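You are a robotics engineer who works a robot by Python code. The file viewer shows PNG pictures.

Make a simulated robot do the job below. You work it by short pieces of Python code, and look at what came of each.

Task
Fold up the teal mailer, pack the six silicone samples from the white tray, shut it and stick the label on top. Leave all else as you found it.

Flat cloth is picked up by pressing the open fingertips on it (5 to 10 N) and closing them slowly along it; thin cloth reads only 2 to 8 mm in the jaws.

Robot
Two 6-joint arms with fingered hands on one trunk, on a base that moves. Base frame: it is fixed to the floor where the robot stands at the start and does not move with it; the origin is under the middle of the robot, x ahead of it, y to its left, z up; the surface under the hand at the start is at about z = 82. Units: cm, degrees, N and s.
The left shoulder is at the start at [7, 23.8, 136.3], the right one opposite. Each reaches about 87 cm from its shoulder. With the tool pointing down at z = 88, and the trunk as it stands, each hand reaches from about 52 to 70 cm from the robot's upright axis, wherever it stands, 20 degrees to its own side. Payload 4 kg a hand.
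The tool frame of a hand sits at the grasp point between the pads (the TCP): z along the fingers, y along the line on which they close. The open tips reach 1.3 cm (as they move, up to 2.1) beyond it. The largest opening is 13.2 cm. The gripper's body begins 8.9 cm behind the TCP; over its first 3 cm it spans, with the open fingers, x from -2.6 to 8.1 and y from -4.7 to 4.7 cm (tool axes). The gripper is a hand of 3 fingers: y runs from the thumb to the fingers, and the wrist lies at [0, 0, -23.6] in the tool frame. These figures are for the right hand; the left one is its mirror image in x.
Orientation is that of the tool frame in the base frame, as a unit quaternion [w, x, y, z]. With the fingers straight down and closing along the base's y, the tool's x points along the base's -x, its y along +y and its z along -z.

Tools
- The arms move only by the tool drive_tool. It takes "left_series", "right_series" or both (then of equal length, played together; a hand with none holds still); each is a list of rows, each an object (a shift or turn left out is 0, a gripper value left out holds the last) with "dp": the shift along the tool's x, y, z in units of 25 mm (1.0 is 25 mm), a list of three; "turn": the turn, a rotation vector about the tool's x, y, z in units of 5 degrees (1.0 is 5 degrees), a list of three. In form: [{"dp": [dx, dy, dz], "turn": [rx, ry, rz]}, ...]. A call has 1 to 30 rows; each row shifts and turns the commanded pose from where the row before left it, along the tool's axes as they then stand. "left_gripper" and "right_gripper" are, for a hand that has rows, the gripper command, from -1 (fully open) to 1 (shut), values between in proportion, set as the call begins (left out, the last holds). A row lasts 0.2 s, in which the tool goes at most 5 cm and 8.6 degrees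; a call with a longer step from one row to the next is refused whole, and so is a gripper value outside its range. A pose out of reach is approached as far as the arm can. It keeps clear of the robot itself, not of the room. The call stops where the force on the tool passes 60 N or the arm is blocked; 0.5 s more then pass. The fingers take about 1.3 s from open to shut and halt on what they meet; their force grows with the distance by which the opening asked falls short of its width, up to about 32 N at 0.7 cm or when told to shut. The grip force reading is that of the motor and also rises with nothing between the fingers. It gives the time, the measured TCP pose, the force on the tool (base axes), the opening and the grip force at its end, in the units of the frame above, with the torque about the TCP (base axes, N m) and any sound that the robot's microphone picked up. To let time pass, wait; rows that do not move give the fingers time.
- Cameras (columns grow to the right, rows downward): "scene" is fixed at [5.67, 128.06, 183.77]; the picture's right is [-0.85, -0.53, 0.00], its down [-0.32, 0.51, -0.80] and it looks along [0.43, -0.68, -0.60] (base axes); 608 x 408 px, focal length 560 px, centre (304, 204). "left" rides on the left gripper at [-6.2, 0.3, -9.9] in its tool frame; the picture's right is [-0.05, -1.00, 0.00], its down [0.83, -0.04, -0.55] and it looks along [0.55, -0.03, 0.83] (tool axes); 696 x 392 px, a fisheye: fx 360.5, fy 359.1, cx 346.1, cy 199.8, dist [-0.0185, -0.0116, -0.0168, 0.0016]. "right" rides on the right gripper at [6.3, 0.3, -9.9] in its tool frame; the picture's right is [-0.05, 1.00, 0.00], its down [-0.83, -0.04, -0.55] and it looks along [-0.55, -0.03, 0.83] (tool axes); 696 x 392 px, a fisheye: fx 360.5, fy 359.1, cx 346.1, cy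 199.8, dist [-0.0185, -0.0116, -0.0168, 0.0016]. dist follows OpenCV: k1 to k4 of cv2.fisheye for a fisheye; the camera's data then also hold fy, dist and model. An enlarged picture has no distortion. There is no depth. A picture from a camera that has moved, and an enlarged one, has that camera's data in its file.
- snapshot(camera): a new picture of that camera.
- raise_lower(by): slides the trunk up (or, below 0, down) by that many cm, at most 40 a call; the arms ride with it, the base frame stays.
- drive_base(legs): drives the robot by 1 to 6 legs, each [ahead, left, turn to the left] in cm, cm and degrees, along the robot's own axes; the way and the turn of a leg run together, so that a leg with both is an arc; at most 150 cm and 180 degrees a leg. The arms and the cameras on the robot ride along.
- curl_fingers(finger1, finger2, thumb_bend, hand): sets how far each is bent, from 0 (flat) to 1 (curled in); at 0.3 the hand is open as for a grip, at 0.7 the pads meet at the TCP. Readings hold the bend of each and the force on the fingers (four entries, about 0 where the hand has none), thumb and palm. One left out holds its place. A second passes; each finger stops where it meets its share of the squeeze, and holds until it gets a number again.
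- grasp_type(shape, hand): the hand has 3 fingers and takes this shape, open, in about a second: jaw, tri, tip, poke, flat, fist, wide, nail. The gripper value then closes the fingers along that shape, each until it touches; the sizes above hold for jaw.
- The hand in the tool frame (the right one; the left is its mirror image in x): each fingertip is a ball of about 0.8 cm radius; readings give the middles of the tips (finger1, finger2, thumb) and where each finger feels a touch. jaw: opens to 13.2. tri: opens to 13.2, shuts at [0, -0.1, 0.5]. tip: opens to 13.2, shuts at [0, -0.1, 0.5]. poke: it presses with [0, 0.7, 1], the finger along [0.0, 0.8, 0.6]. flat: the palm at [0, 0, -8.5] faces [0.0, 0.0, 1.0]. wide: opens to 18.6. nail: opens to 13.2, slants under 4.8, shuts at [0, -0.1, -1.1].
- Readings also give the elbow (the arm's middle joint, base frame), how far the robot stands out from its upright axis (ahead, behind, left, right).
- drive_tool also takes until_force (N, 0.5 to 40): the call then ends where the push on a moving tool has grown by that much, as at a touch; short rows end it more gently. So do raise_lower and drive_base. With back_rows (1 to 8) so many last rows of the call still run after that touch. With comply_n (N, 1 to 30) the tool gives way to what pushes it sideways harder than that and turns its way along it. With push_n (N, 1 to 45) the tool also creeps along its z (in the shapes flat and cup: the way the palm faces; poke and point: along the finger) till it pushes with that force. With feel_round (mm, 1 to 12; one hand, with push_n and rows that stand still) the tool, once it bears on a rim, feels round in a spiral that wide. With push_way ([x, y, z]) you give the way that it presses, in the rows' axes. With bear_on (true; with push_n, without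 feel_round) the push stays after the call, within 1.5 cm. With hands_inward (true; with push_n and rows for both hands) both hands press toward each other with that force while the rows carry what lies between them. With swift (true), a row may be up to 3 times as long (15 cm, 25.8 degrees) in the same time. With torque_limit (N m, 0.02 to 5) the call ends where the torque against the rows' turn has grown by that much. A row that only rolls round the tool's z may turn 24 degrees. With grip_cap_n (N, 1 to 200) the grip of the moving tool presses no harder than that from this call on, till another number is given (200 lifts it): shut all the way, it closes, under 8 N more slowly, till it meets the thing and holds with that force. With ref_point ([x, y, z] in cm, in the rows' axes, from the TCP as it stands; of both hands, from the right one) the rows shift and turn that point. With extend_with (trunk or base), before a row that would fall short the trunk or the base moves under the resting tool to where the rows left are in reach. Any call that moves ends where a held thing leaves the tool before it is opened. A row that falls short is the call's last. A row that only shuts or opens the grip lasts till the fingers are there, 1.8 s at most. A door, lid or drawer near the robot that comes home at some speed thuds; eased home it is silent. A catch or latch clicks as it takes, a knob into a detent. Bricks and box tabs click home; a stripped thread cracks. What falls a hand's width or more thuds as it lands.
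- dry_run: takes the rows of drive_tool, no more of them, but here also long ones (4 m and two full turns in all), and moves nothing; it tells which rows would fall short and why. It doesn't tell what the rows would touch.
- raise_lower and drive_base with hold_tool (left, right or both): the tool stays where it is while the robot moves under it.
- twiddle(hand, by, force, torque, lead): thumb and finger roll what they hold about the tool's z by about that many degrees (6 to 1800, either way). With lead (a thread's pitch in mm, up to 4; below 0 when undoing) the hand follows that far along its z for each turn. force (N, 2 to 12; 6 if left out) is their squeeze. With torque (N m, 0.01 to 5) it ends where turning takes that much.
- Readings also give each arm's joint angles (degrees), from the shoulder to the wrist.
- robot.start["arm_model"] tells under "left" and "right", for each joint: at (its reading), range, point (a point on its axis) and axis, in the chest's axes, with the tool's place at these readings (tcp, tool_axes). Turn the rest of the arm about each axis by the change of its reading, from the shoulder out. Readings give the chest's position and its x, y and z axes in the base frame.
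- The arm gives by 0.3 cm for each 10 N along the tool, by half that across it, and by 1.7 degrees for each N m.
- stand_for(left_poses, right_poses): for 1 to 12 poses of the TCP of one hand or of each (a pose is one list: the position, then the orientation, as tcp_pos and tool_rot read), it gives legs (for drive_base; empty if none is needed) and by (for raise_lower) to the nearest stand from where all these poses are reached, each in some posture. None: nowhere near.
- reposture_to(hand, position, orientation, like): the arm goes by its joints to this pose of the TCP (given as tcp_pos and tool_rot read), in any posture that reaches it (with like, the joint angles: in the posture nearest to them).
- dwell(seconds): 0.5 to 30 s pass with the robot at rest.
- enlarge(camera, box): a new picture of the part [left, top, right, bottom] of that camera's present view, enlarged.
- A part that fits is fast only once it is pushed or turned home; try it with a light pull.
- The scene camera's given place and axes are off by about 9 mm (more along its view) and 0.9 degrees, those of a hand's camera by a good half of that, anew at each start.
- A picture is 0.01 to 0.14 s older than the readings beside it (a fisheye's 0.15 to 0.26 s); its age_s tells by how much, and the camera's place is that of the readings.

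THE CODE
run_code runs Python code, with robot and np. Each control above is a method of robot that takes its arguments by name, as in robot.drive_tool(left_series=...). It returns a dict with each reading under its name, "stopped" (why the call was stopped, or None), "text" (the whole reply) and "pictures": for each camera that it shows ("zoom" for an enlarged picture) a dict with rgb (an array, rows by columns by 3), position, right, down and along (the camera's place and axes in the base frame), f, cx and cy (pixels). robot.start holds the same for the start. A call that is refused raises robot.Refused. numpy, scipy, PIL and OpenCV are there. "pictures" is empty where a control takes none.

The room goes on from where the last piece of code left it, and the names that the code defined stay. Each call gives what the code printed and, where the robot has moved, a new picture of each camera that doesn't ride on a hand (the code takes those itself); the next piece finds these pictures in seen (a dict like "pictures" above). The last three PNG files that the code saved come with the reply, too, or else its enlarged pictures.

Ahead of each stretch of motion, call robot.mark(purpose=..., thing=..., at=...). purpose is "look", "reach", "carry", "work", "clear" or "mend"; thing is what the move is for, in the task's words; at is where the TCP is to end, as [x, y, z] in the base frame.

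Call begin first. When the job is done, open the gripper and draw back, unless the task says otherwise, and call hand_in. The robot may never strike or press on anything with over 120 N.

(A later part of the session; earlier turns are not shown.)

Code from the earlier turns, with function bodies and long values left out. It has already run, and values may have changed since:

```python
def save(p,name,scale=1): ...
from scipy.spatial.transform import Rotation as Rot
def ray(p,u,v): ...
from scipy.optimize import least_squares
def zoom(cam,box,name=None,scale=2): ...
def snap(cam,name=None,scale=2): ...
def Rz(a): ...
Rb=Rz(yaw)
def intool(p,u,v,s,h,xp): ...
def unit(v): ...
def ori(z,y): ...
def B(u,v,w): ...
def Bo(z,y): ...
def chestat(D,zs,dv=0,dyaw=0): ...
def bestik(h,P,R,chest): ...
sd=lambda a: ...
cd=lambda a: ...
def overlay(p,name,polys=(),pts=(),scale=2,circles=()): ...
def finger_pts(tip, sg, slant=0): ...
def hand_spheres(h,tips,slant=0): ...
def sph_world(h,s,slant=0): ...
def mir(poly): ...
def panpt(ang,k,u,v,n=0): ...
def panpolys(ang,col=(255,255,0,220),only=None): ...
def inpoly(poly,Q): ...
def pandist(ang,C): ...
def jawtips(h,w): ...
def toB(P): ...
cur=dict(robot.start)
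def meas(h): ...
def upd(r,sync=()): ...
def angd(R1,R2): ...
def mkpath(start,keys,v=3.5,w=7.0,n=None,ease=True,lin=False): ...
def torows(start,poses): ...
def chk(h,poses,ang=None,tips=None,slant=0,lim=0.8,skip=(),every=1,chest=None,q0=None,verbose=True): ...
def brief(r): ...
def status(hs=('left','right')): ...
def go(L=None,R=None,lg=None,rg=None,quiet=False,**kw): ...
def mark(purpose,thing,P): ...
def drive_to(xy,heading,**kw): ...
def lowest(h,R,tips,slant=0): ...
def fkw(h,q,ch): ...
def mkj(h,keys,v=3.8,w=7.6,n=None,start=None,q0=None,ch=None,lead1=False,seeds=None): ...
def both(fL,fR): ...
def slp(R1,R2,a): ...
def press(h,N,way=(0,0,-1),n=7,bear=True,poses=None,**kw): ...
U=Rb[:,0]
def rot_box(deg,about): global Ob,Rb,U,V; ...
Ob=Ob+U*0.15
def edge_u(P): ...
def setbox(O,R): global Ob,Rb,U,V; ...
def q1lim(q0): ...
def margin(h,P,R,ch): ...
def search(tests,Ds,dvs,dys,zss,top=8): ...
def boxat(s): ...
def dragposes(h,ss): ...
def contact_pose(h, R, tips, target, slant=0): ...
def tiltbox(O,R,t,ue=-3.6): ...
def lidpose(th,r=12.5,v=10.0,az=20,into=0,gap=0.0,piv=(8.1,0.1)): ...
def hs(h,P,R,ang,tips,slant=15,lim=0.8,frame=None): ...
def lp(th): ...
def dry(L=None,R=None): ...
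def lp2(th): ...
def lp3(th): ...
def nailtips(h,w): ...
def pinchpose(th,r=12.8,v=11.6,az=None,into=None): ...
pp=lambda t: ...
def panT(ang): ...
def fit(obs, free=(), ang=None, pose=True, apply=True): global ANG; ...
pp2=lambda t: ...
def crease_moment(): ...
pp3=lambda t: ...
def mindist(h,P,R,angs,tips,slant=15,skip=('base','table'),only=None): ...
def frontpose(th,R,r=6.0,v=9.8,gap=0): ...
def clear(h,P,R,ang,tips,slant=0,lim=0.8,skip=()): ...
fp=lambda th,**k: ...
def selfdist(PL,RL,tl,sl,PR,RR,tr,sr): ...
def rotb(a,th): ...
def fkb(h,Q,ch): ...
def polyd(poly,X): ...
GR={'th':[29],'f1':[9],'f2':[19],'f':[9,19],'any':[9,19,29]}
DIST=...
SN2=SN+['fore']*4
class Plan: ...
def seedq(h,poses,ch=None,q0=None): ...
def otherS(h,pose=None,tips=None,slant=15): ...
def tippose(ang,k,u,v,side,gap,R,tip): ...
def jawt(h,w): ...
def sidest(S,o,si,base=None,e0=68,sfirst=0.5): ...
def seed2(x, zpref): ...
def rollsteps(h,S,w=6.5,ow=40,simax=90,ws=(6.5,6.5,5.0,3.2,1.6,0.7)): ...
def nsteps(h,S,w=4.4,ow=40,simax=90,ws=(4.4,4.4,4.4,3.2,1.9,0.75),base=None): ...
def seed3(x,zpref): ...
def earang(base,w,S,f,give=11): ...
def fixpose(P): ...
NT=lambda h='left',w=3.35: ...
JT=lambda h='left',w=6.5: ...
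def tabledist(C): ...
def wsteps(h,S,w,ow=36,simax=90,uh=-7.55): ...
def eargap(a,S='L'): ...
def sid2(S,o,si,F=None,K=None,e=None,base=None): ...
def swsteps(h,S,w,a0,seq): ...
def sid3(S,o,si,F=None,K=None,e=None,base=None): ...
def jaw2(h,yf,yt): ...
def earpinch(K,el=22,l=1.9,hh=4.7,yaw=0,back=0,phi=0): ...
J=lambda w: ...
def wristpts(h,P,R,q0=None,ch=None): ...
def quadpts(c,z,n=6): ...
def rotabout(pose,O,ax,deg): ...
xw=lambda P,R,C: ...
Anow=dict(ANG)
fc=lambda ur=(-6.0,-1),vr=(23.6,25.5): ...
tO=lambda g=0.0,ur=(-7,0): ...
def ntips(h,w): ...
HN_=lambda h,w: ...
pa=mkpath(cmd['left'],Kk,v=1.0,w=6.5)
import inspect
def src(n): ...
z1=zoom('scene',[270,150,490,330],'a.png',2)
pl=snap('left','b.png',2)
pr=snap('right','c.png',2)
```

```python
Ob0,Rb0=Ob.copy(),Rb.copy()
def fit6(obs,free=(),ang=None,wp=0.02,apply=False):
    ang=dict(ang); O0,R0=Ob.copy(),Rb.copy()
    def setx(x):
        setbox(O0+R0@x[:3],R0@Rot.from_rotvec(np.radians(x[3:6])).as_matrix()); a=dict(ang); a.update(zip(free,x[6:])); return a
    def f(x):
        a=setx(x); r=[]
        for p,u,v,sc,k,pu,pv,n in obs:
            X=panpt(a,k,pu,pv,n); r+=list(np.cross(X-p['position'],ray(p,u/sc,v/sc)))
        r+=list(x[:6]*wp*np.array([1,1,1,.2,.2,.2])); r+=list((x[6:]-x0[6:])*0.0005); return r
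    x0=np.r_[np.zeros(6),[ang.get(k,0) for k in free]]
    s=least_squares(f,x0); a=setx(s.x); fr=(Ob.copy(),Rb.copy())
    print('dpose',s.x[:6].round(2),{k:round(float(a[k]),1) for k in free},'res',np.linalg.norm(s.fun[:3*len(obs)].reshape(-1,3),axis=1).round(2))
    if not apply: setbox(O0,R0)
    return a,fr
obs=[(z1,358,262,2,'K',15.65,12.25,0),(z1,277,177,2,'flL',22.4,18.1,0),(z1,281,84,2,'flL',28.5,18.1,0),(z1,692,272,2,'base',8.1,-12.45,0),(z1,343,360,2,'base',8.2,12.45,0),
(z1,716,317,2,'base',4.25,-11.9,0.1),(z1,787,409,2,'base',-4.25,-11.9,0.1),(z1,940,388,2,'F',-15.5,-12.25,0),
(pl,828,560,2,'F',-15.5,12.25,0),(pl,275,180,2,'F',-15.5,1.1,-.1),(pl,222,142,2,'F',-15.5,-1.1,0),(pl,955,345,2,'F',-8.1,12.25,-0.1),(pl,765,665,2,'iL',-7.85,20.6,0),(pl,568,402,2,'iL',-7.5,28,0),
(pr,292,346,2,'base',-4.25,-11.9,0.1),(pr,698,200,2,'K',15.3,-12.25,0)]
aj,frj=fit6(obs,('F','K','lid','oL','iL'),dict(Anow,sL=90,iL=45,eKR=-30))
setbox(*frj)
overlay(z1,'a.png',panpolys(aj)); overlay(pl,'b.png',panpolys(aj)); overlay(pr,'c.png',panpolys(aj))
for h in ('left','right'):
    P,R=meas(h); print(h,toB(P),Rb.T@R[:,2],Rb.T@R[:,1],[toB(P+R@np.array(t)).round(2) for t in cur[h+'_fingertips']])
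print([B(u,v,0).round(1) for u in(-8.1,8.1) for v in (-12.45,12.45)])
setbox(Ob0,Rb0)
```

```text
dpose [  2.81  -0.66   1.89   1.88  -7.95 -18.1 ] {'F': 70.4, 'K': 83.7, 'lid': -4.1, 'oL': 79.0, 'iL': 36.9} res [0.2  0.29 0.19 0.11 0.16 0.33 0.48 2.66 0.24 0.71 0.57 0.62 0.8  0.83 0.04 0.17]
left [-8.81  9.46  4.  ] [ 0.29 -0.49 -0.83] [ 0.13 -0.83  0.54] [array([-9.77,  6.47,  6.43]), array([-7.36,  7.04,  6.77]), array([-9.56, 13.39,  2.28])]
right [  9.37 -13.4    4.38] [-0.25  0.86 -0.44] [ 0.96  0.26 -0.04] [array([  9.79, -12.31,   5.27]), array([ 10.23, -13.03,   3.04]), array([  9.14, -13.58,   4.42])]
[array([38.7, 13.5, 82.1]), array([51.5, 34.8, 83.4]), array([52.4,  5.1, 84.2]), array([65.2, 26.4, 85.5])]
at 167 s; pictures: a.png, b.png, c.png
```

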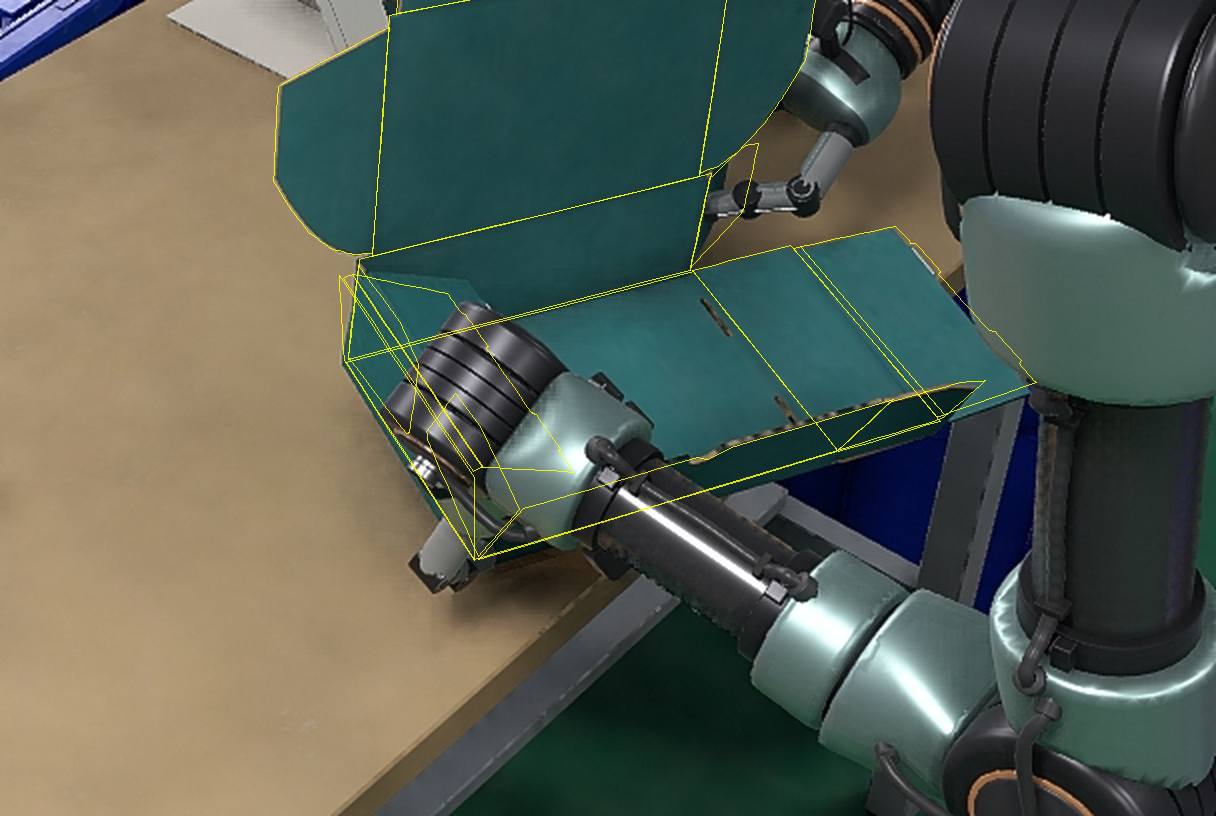

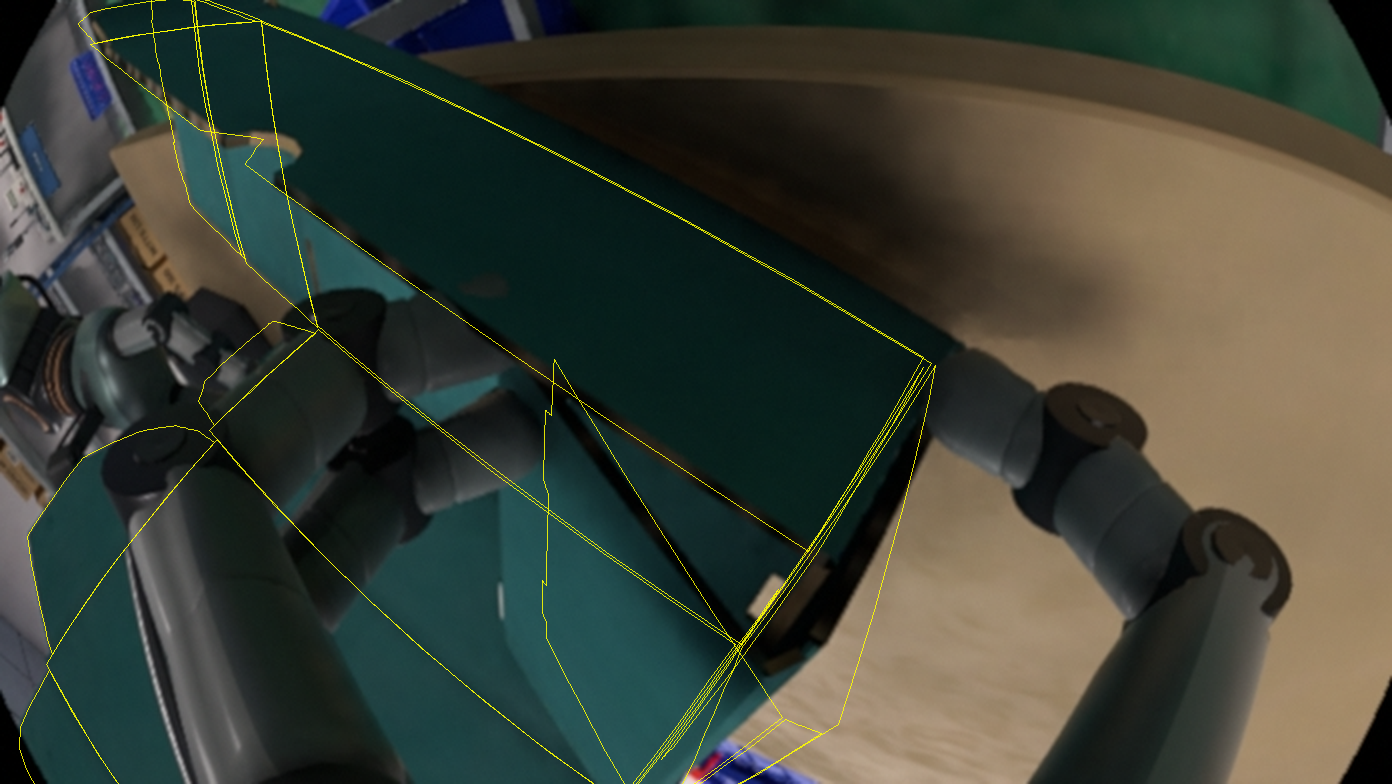

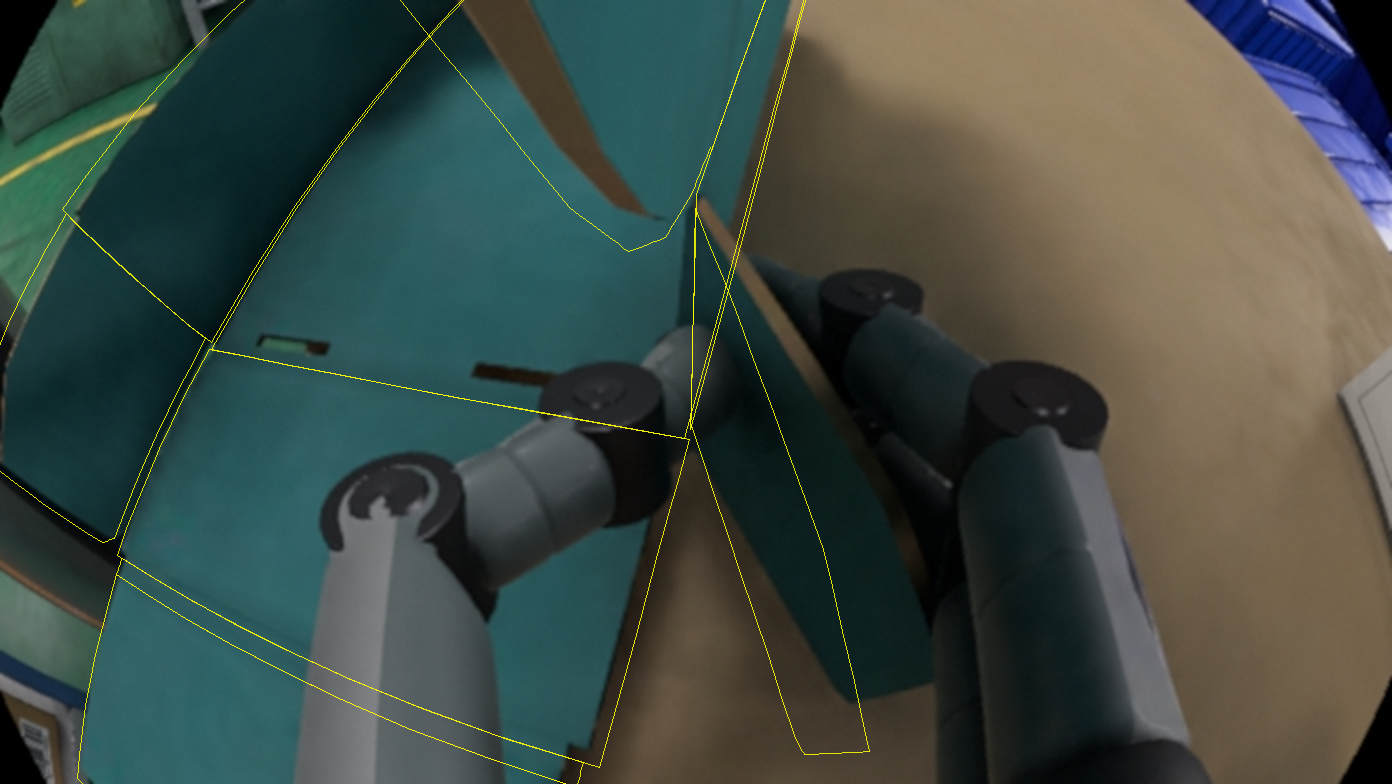

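```python
back=[pa[i] for i in (10,9,8,7,6)]
mark('mend','teal mailer',back[-1][0])
r=go(L=back)
status()
z1=zoom('scene',[270,150,490,330],'a.png',2)
pl=snap('left','b.png',2); pr=snap('right','c.png',2)
print(cur['left_touch'],cur['left_fingertips'])
```

```text
t 168.7 stopped: None
left B [-5.2  11.2   4.38] err [0.12 0.17 0.22] 1.98 F [2.26 3.51 6.3 ] w 5.62 ff [14.8, 6.9, 0.0, 0.0, 25.4, 0.0] q [-17.3  -2.1 113.7  33.3 -87.9 -86.6]
   | left_touch: [[-1.62, 3.41, -0.63], [1.46, 3.52, 0.23], [0.41, -3.45, 0.39]] | right_still pressing with: 15 | right_touch: [[1.04, 0.58, 0.44], [-1.24, 0.61, 0.39], [0.0, 0.39, 0.22]] | left joints allow a turn about the tool's z of: [80.0, -260.0]
t 168.7 stopped: None
left B [-5.2  11.2   4.38] err [0.12 0.17 0.22] 1.98 F [2.26 3.51 6.3 ] w 5.62 ff [14.8, 6.9, 0.0, 0.0, 25.4, 0.0] q [-17.3  -2.1 113.7  33.3 -87.9 -86.6]
right B [  7.86 -15.07   4.94] err [-0.12 -0.52 -0.23] 0.52 F [ 1.64 -7.93 13.7 ] w 0.07 ff [17.8, 16.7, 0.1, 0.0, 35.5, 0.0] q [  5.3  19.5  70.4  86.8 -81.2 -16.1]
   | left_touch: [[-1.62, 3.41, -0.63], [1.46, 3.52, 0.23], [0.41, -3.45, 0.39]] | right_still pressing with: 15 | right_touch: [[1.04, 0.58, 0.44], [-1.24, 0.61, 0.39], [0.0, 0.39, 0.22]] | left joints allow a turn about the tool's z of: [80.0, -260.0]
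[[-1.62, 3.41, -0.63], [1.46, 3.52, 0.23], [0.41, -3.45, 0.39]] [[-1.24, 3.64, -0.61], [1.23, 3.7, -0.69], [-0.02, -3.49, -0.64]]
at 169 s; pictures: scene, a.png, b.png, c.png
```

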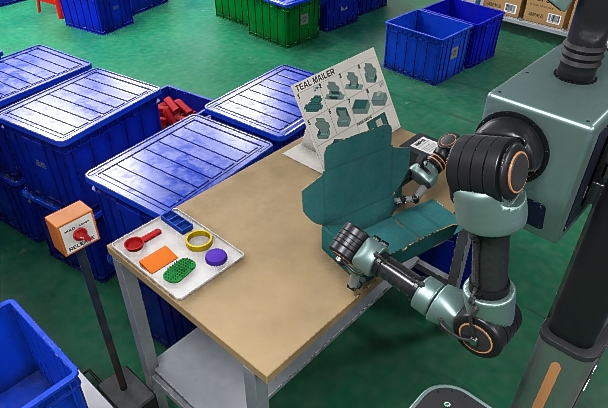

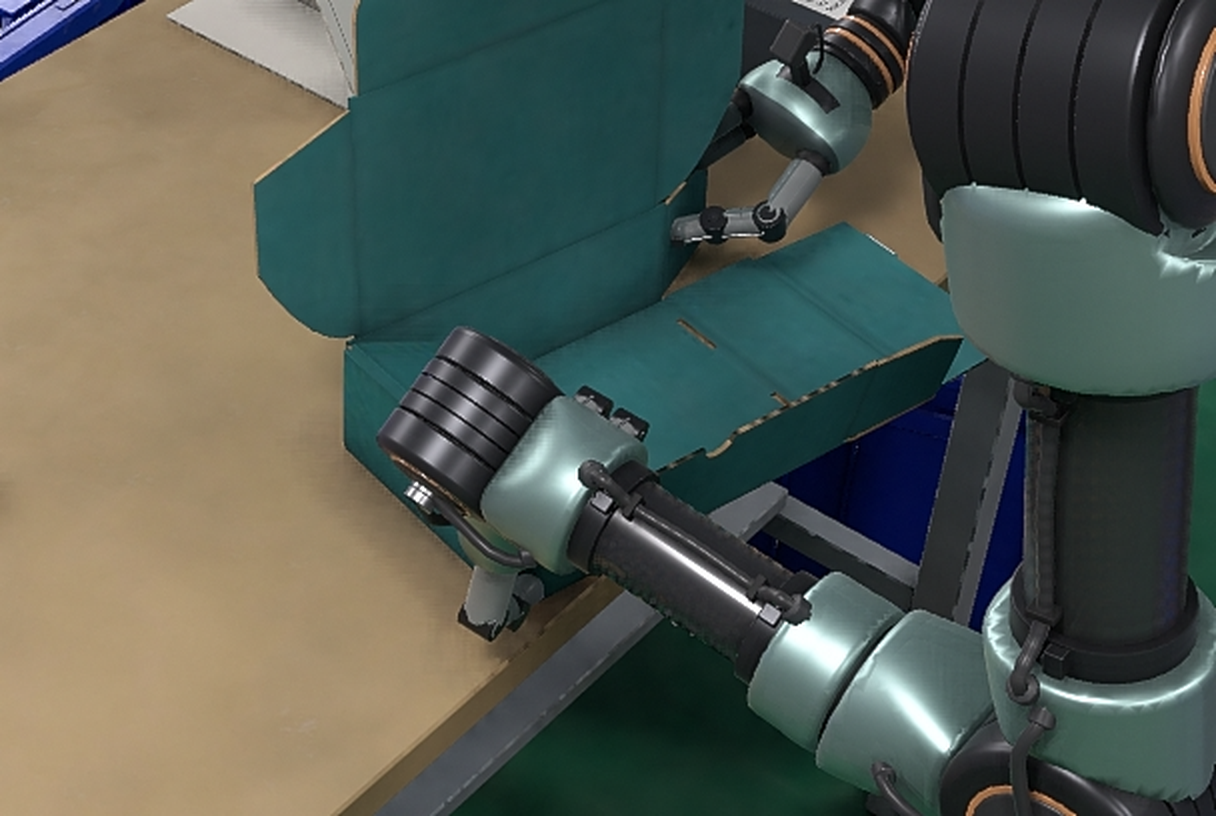

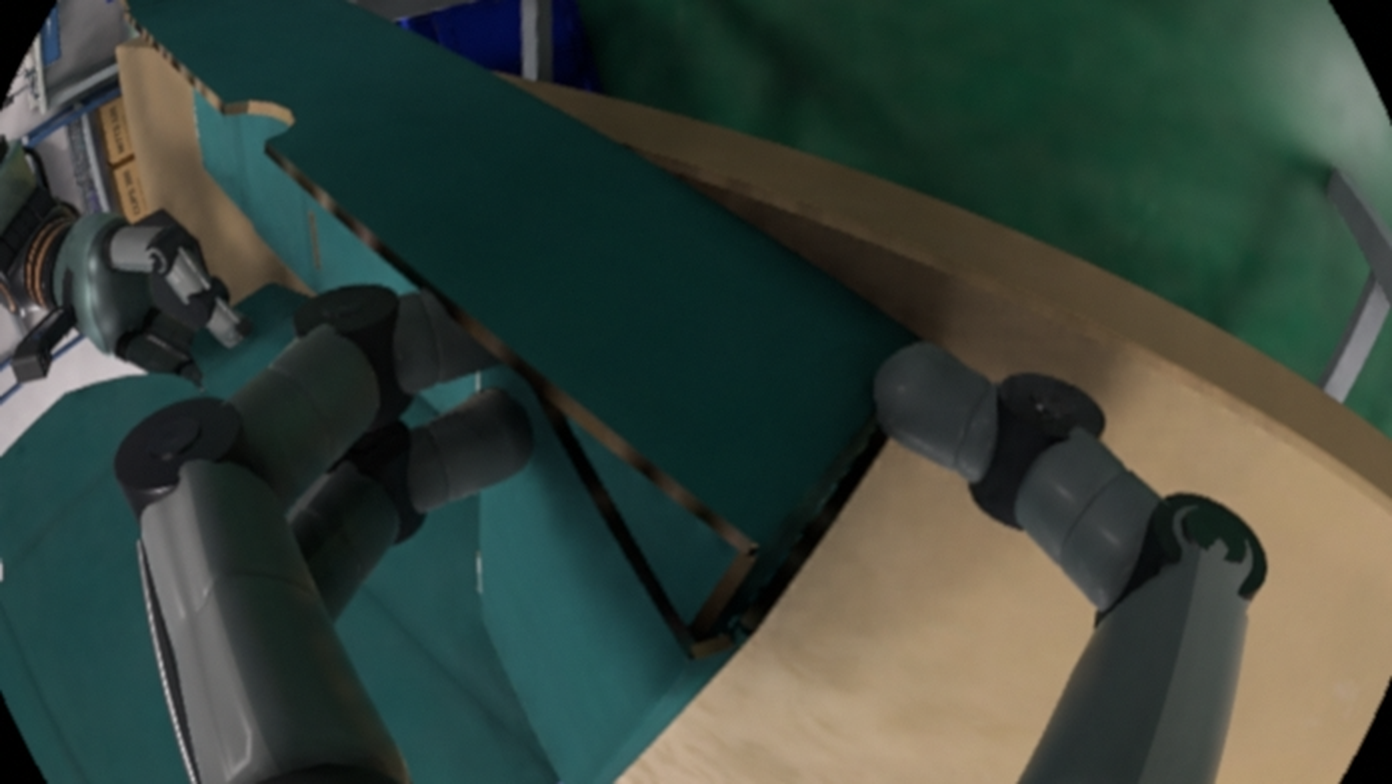

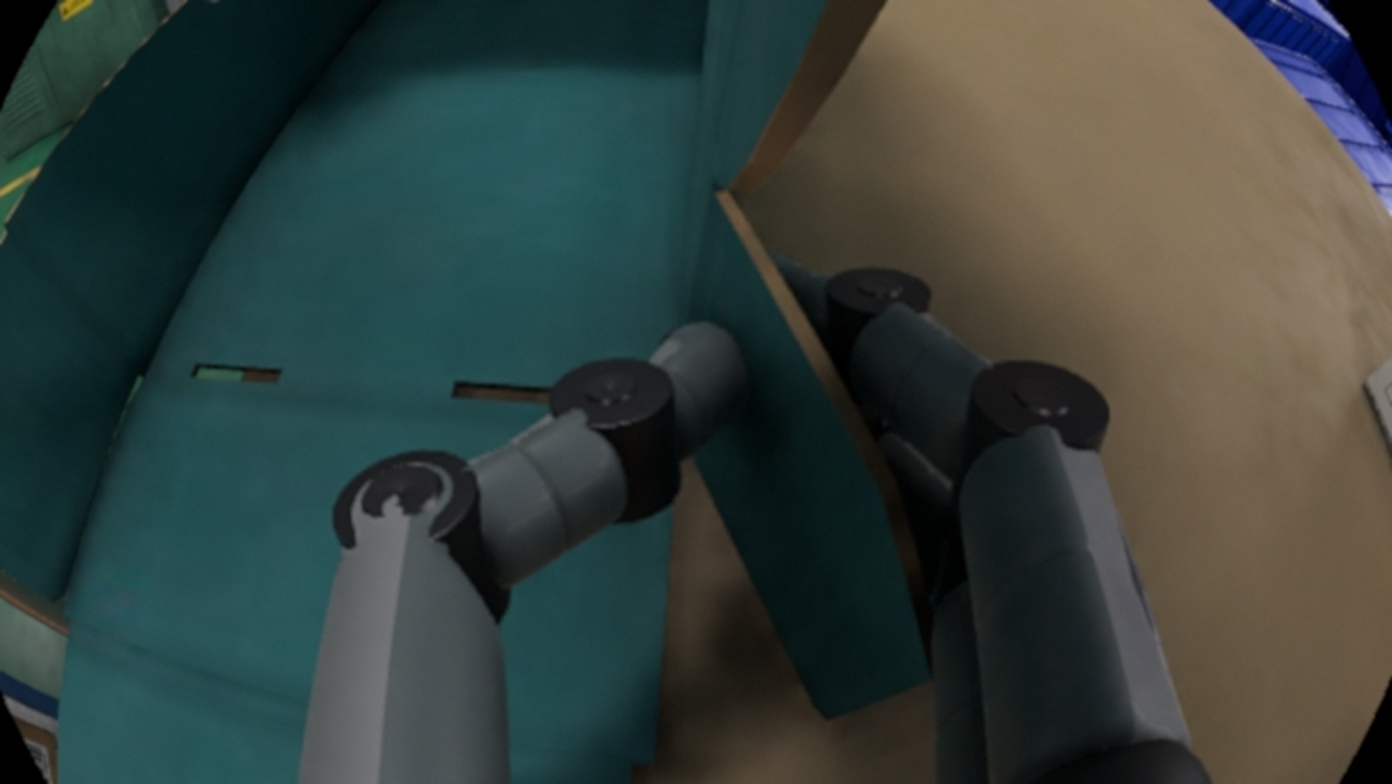

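```python
obs=[(z1,347,343,2,'K',15.65,12.25,0),(z1,259,277,2,'flL',22.4,18.1,0),(z1,254,185,2,'flL',28.5,18.1,0),(z1,662,299,2,'base',8.1,-12.45,0),(z1,345,447,2,'base',8.2,12.45,0),
(z1,697,333,2,'base',4.25,-11.9,0.1),(z1,961,339,2,'eFR',-13.8,-19.95,0),(z1,846,222,2,'iR',7.5,-28,0),
(pl,757,549,2,'F',-15.5,12.25,-0.1),(pl,268,150,2,'F',-15.5,1.1,-.1),(pl,222,108,2,'F',-15.5,-1.1,0),(pl,692,656,2,'iL',-7.85,20.6,0),(pl,742,640,2,'oL',-8.2,20.05,-0.1),
(pr,236,374,2,'base',-4.25,-11.9,0.1),(pr,718,192,2,'K',15.3,-12.25,0),(pr,143,378,2,'base',-8.1,-12.45,0)]
aj,frj=fit6(obs,('F','K','lid','oL','eFR'),dict(Anow,sL=90,iL=40,eKR=-10))
setbox(*frj)
overlay(z1,'a.png',panpolys(aj)); overlay(pl,'b.png',panpolys(aj)); overlay(pr,'c.png',panpolys(aj))
for h in ('left','right'):
    P,R=meas(h); print(h,toB(P),Rb.T@R[:,2],Rb.T@R[:,1],[toB(P+R@np.array(t)).round(2) for t in cur[h+'_fingertips']],[toB(P+R@np.array(t)).round(2) for t in cur[h+'_touch']])
print([B(u,v,0).round(1) for u in(-8.1,8.1) for v in (-12.45,12.45)])
setbox(Ob0,Rb0)
```

```text
dpose [ 1.71  0.1   0.08 -0.25 -0.23 -9.56] {'F': 78.2, 'K': 87.1, 'lid': -2.5, 'oL': 87.4, 'eFR': -0.3} res [0.11 0.13 0.07 0.07 0.17 0.07 0.19 0.12 0.04 0.13 0.1  0.28 0.27 0.04 0.12 0.15]
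left [-8.63  9.78  4.38] [ 0.26 -0.52 -0.81] [ 0.2  -0.79  0.58] [array([-9.24,  6.82,  6.84]), array([-6.92,  7.59,  7.2 ]), array([-9.52, 12.87,  2.88])] [array([-9.65,  6.9 ,  6.69]), array([-6.49,  7.33,  6.38]), array([-8.83, 12.44,  2.12])]
right [  8.6  -13.95   4.77] [-0.05  0.91 -0.41] [0.99 0.09 0.08] [array([  9.37, -12.8 ,   5.71]), array([  9.79, -13.8 ,   3.46]), array([  8.49, -14.  ,   4.81])] [array([  9.03, -13.08,   5.58]), array([  9.33, -14.04,   3.53]), array([  8.98, -13.72,   4.71])]
[array([38.8, 12.6, 82. ]), array([48.4, 35.6, 81.9]), array([53.7,  6.4, 82.1]), array([63.3, 29.3, 82. ])]
at 169 s; pictures: a.png, b.png, c.png
```

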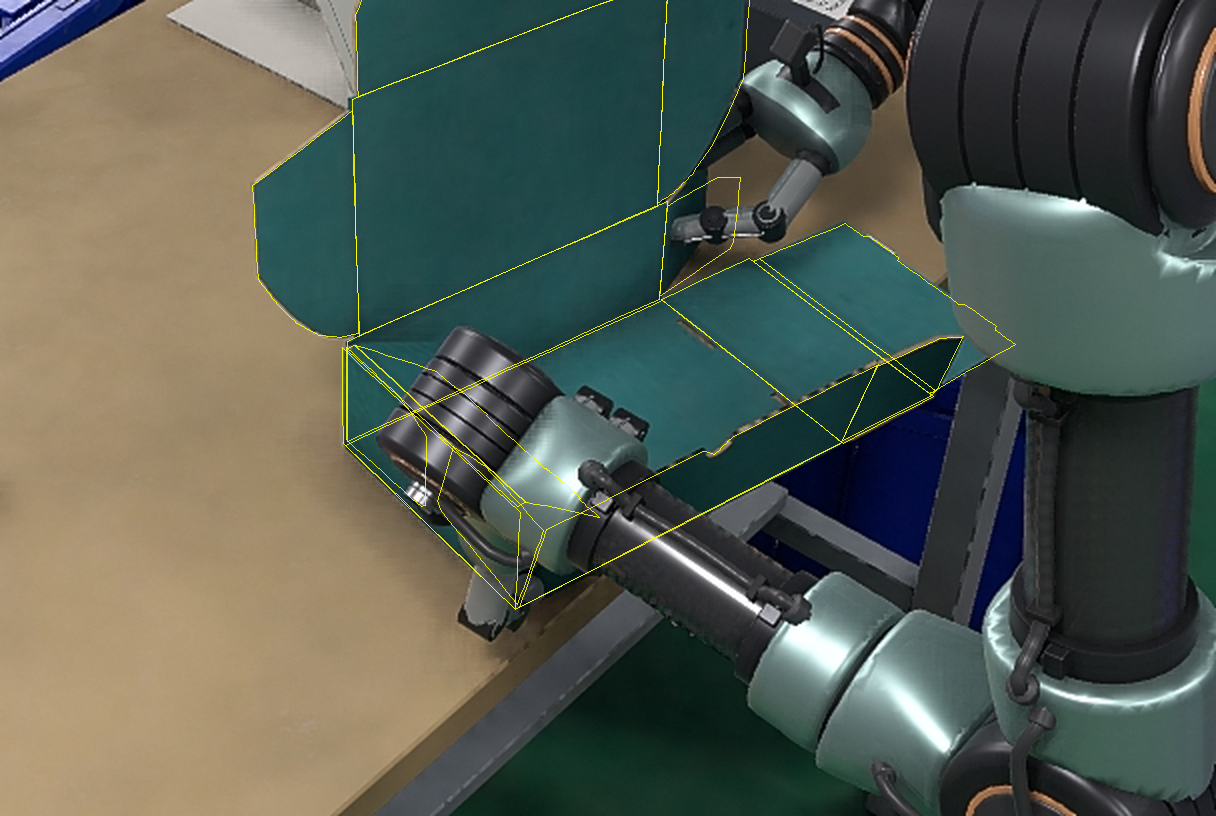

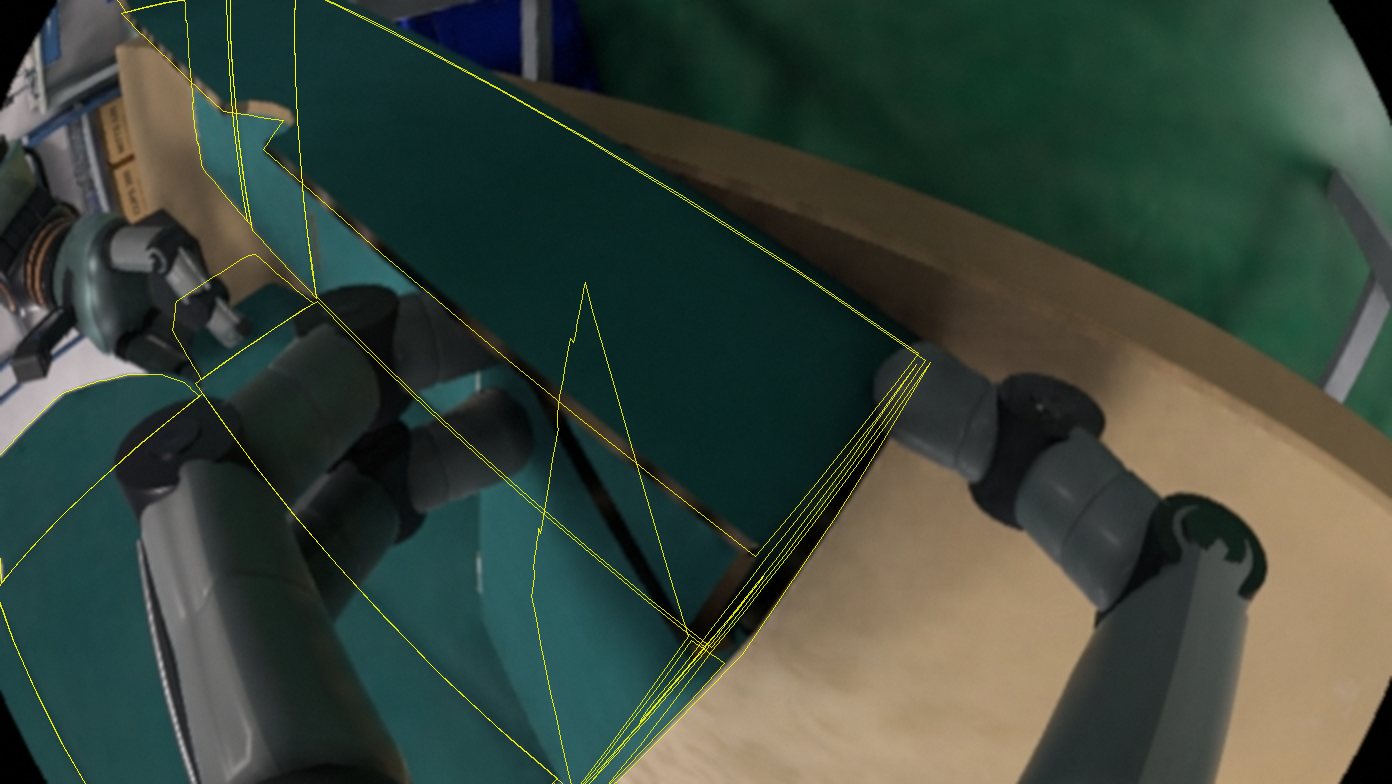

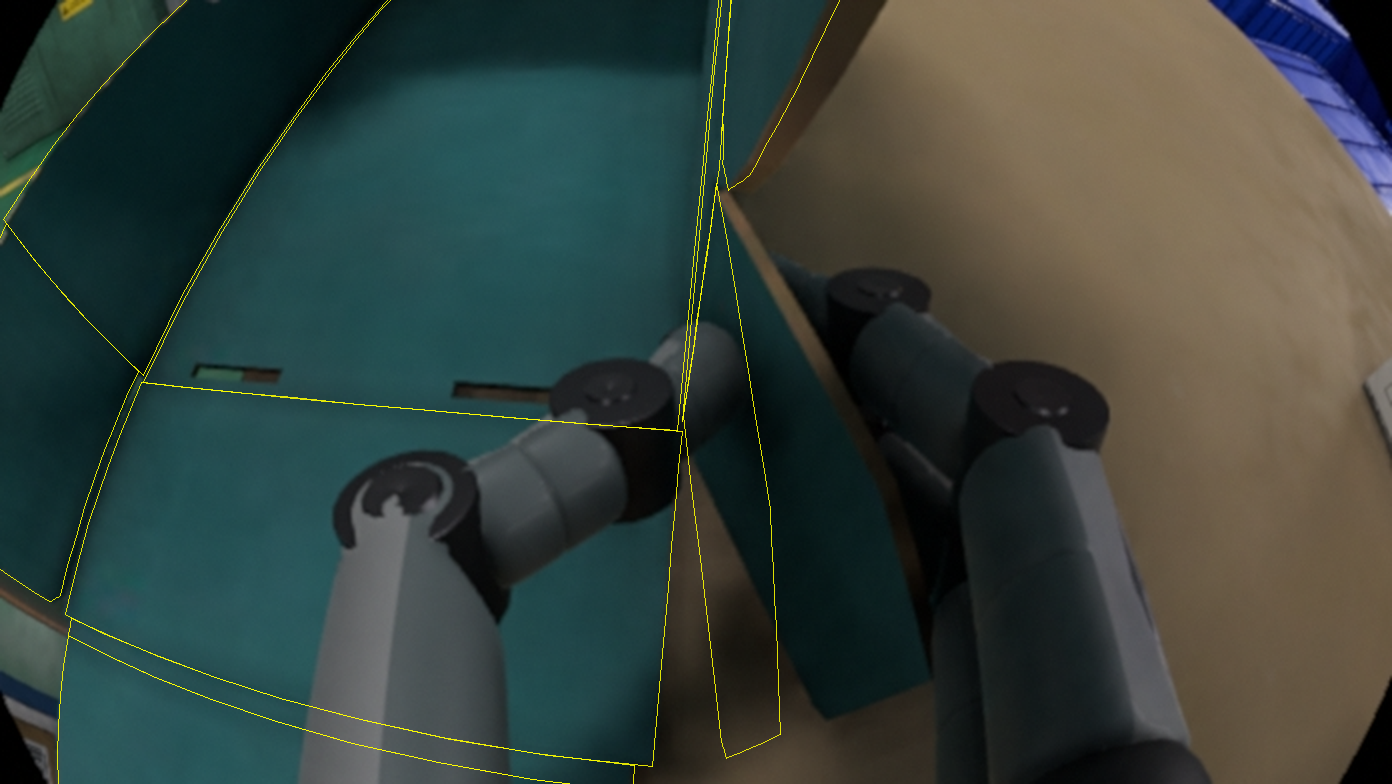

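```python
setbox([frj[0][0],frj[0][1],82.0],Rz(np.degrees(np.arctan2(frj[1][1,0],frj[1][0,0]))))
print(Ob,np.degrees(np.arctan2(U[1],U[0])))
obs2=[(pl,484,618,2,'iL',7.5,28,0),(pl,479,570,2,'iL',4.25,28.3,0),(pl,478,380,2,'iL',-4.25,28.3,0),(pl,692,656,2,'iL',-7.85,20.6,0),(pl,742,640,2,'oL',-8.2,20.05,-0.1),(pr,825,717,2,'eKR',8.35,-19.8,0)]
a2=fit(obs2,('oL','sL','iL','eKR'),dict(aj,sL=80,iL=30,eKR=-25),pose=False,apply=False)
zl=zoom('left',[220,150,440,390],'a.png',1)
overlay(zl,'b.png',panpolys(a2),scale=2)
save(zl,'a.png',2)
P,R=meas('left'); Rp,tp=panT(a2)['iL']
print([(Rp.T@(P+R@np.array(t)-tp)).round(2) for t in cur['left_touch']],[(Rp.T@(P+R@np.array(t)-tp)).round(2) for t in cur['left_fingertips']])
print(eargap(a2)); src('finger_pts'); print(SN2,GR,DIST)
```

```text
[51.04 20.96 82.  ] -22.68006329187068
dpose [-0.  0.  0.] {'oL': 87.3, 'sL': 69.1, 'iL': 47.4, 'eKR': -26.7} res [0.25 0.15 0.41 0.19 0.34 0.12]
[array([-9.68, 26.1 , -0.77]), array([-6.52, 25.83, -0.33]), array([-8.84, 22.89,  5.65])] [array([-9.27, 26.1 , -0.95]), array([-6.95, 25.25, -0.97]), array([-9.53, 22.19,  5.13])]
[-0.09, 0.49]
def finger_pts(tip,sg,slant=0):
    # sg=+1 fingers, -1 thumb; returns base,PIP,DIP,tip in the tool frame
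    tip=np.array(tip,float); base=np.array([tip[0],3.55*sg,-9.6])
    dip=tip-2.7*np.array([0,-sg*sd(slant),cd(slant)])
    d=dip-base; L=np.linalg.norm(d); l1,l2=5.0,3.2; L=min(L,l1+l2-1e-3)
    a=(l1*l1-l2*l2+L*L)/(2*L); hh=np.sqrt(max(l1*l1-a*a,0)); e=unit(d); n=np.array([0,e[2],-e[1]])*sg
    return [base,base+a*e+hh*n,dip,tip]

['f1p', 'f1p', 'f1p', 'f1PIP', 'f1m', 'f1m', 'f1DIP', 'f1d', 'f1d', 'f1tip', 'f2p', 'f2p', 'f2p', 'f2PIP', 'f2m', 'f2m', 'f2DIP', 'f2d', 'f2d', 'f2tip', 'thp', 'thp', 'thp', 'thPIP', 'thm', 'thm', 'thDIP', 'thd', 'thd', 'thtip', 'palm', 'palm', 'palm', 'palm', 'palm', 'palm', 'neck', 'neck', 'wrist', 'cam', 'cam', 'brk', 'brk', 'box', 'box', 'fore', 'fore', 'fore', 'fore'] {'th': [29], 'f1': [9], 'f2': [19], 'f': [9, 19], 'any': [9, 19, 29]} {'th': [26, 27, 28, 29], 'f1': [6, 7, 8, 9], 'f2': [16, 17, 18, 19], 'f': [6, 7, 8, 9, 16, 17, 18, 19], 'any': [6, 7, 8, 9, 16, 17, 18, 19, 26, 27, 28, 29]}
at 169 s; pictures: b.png, a.png
```

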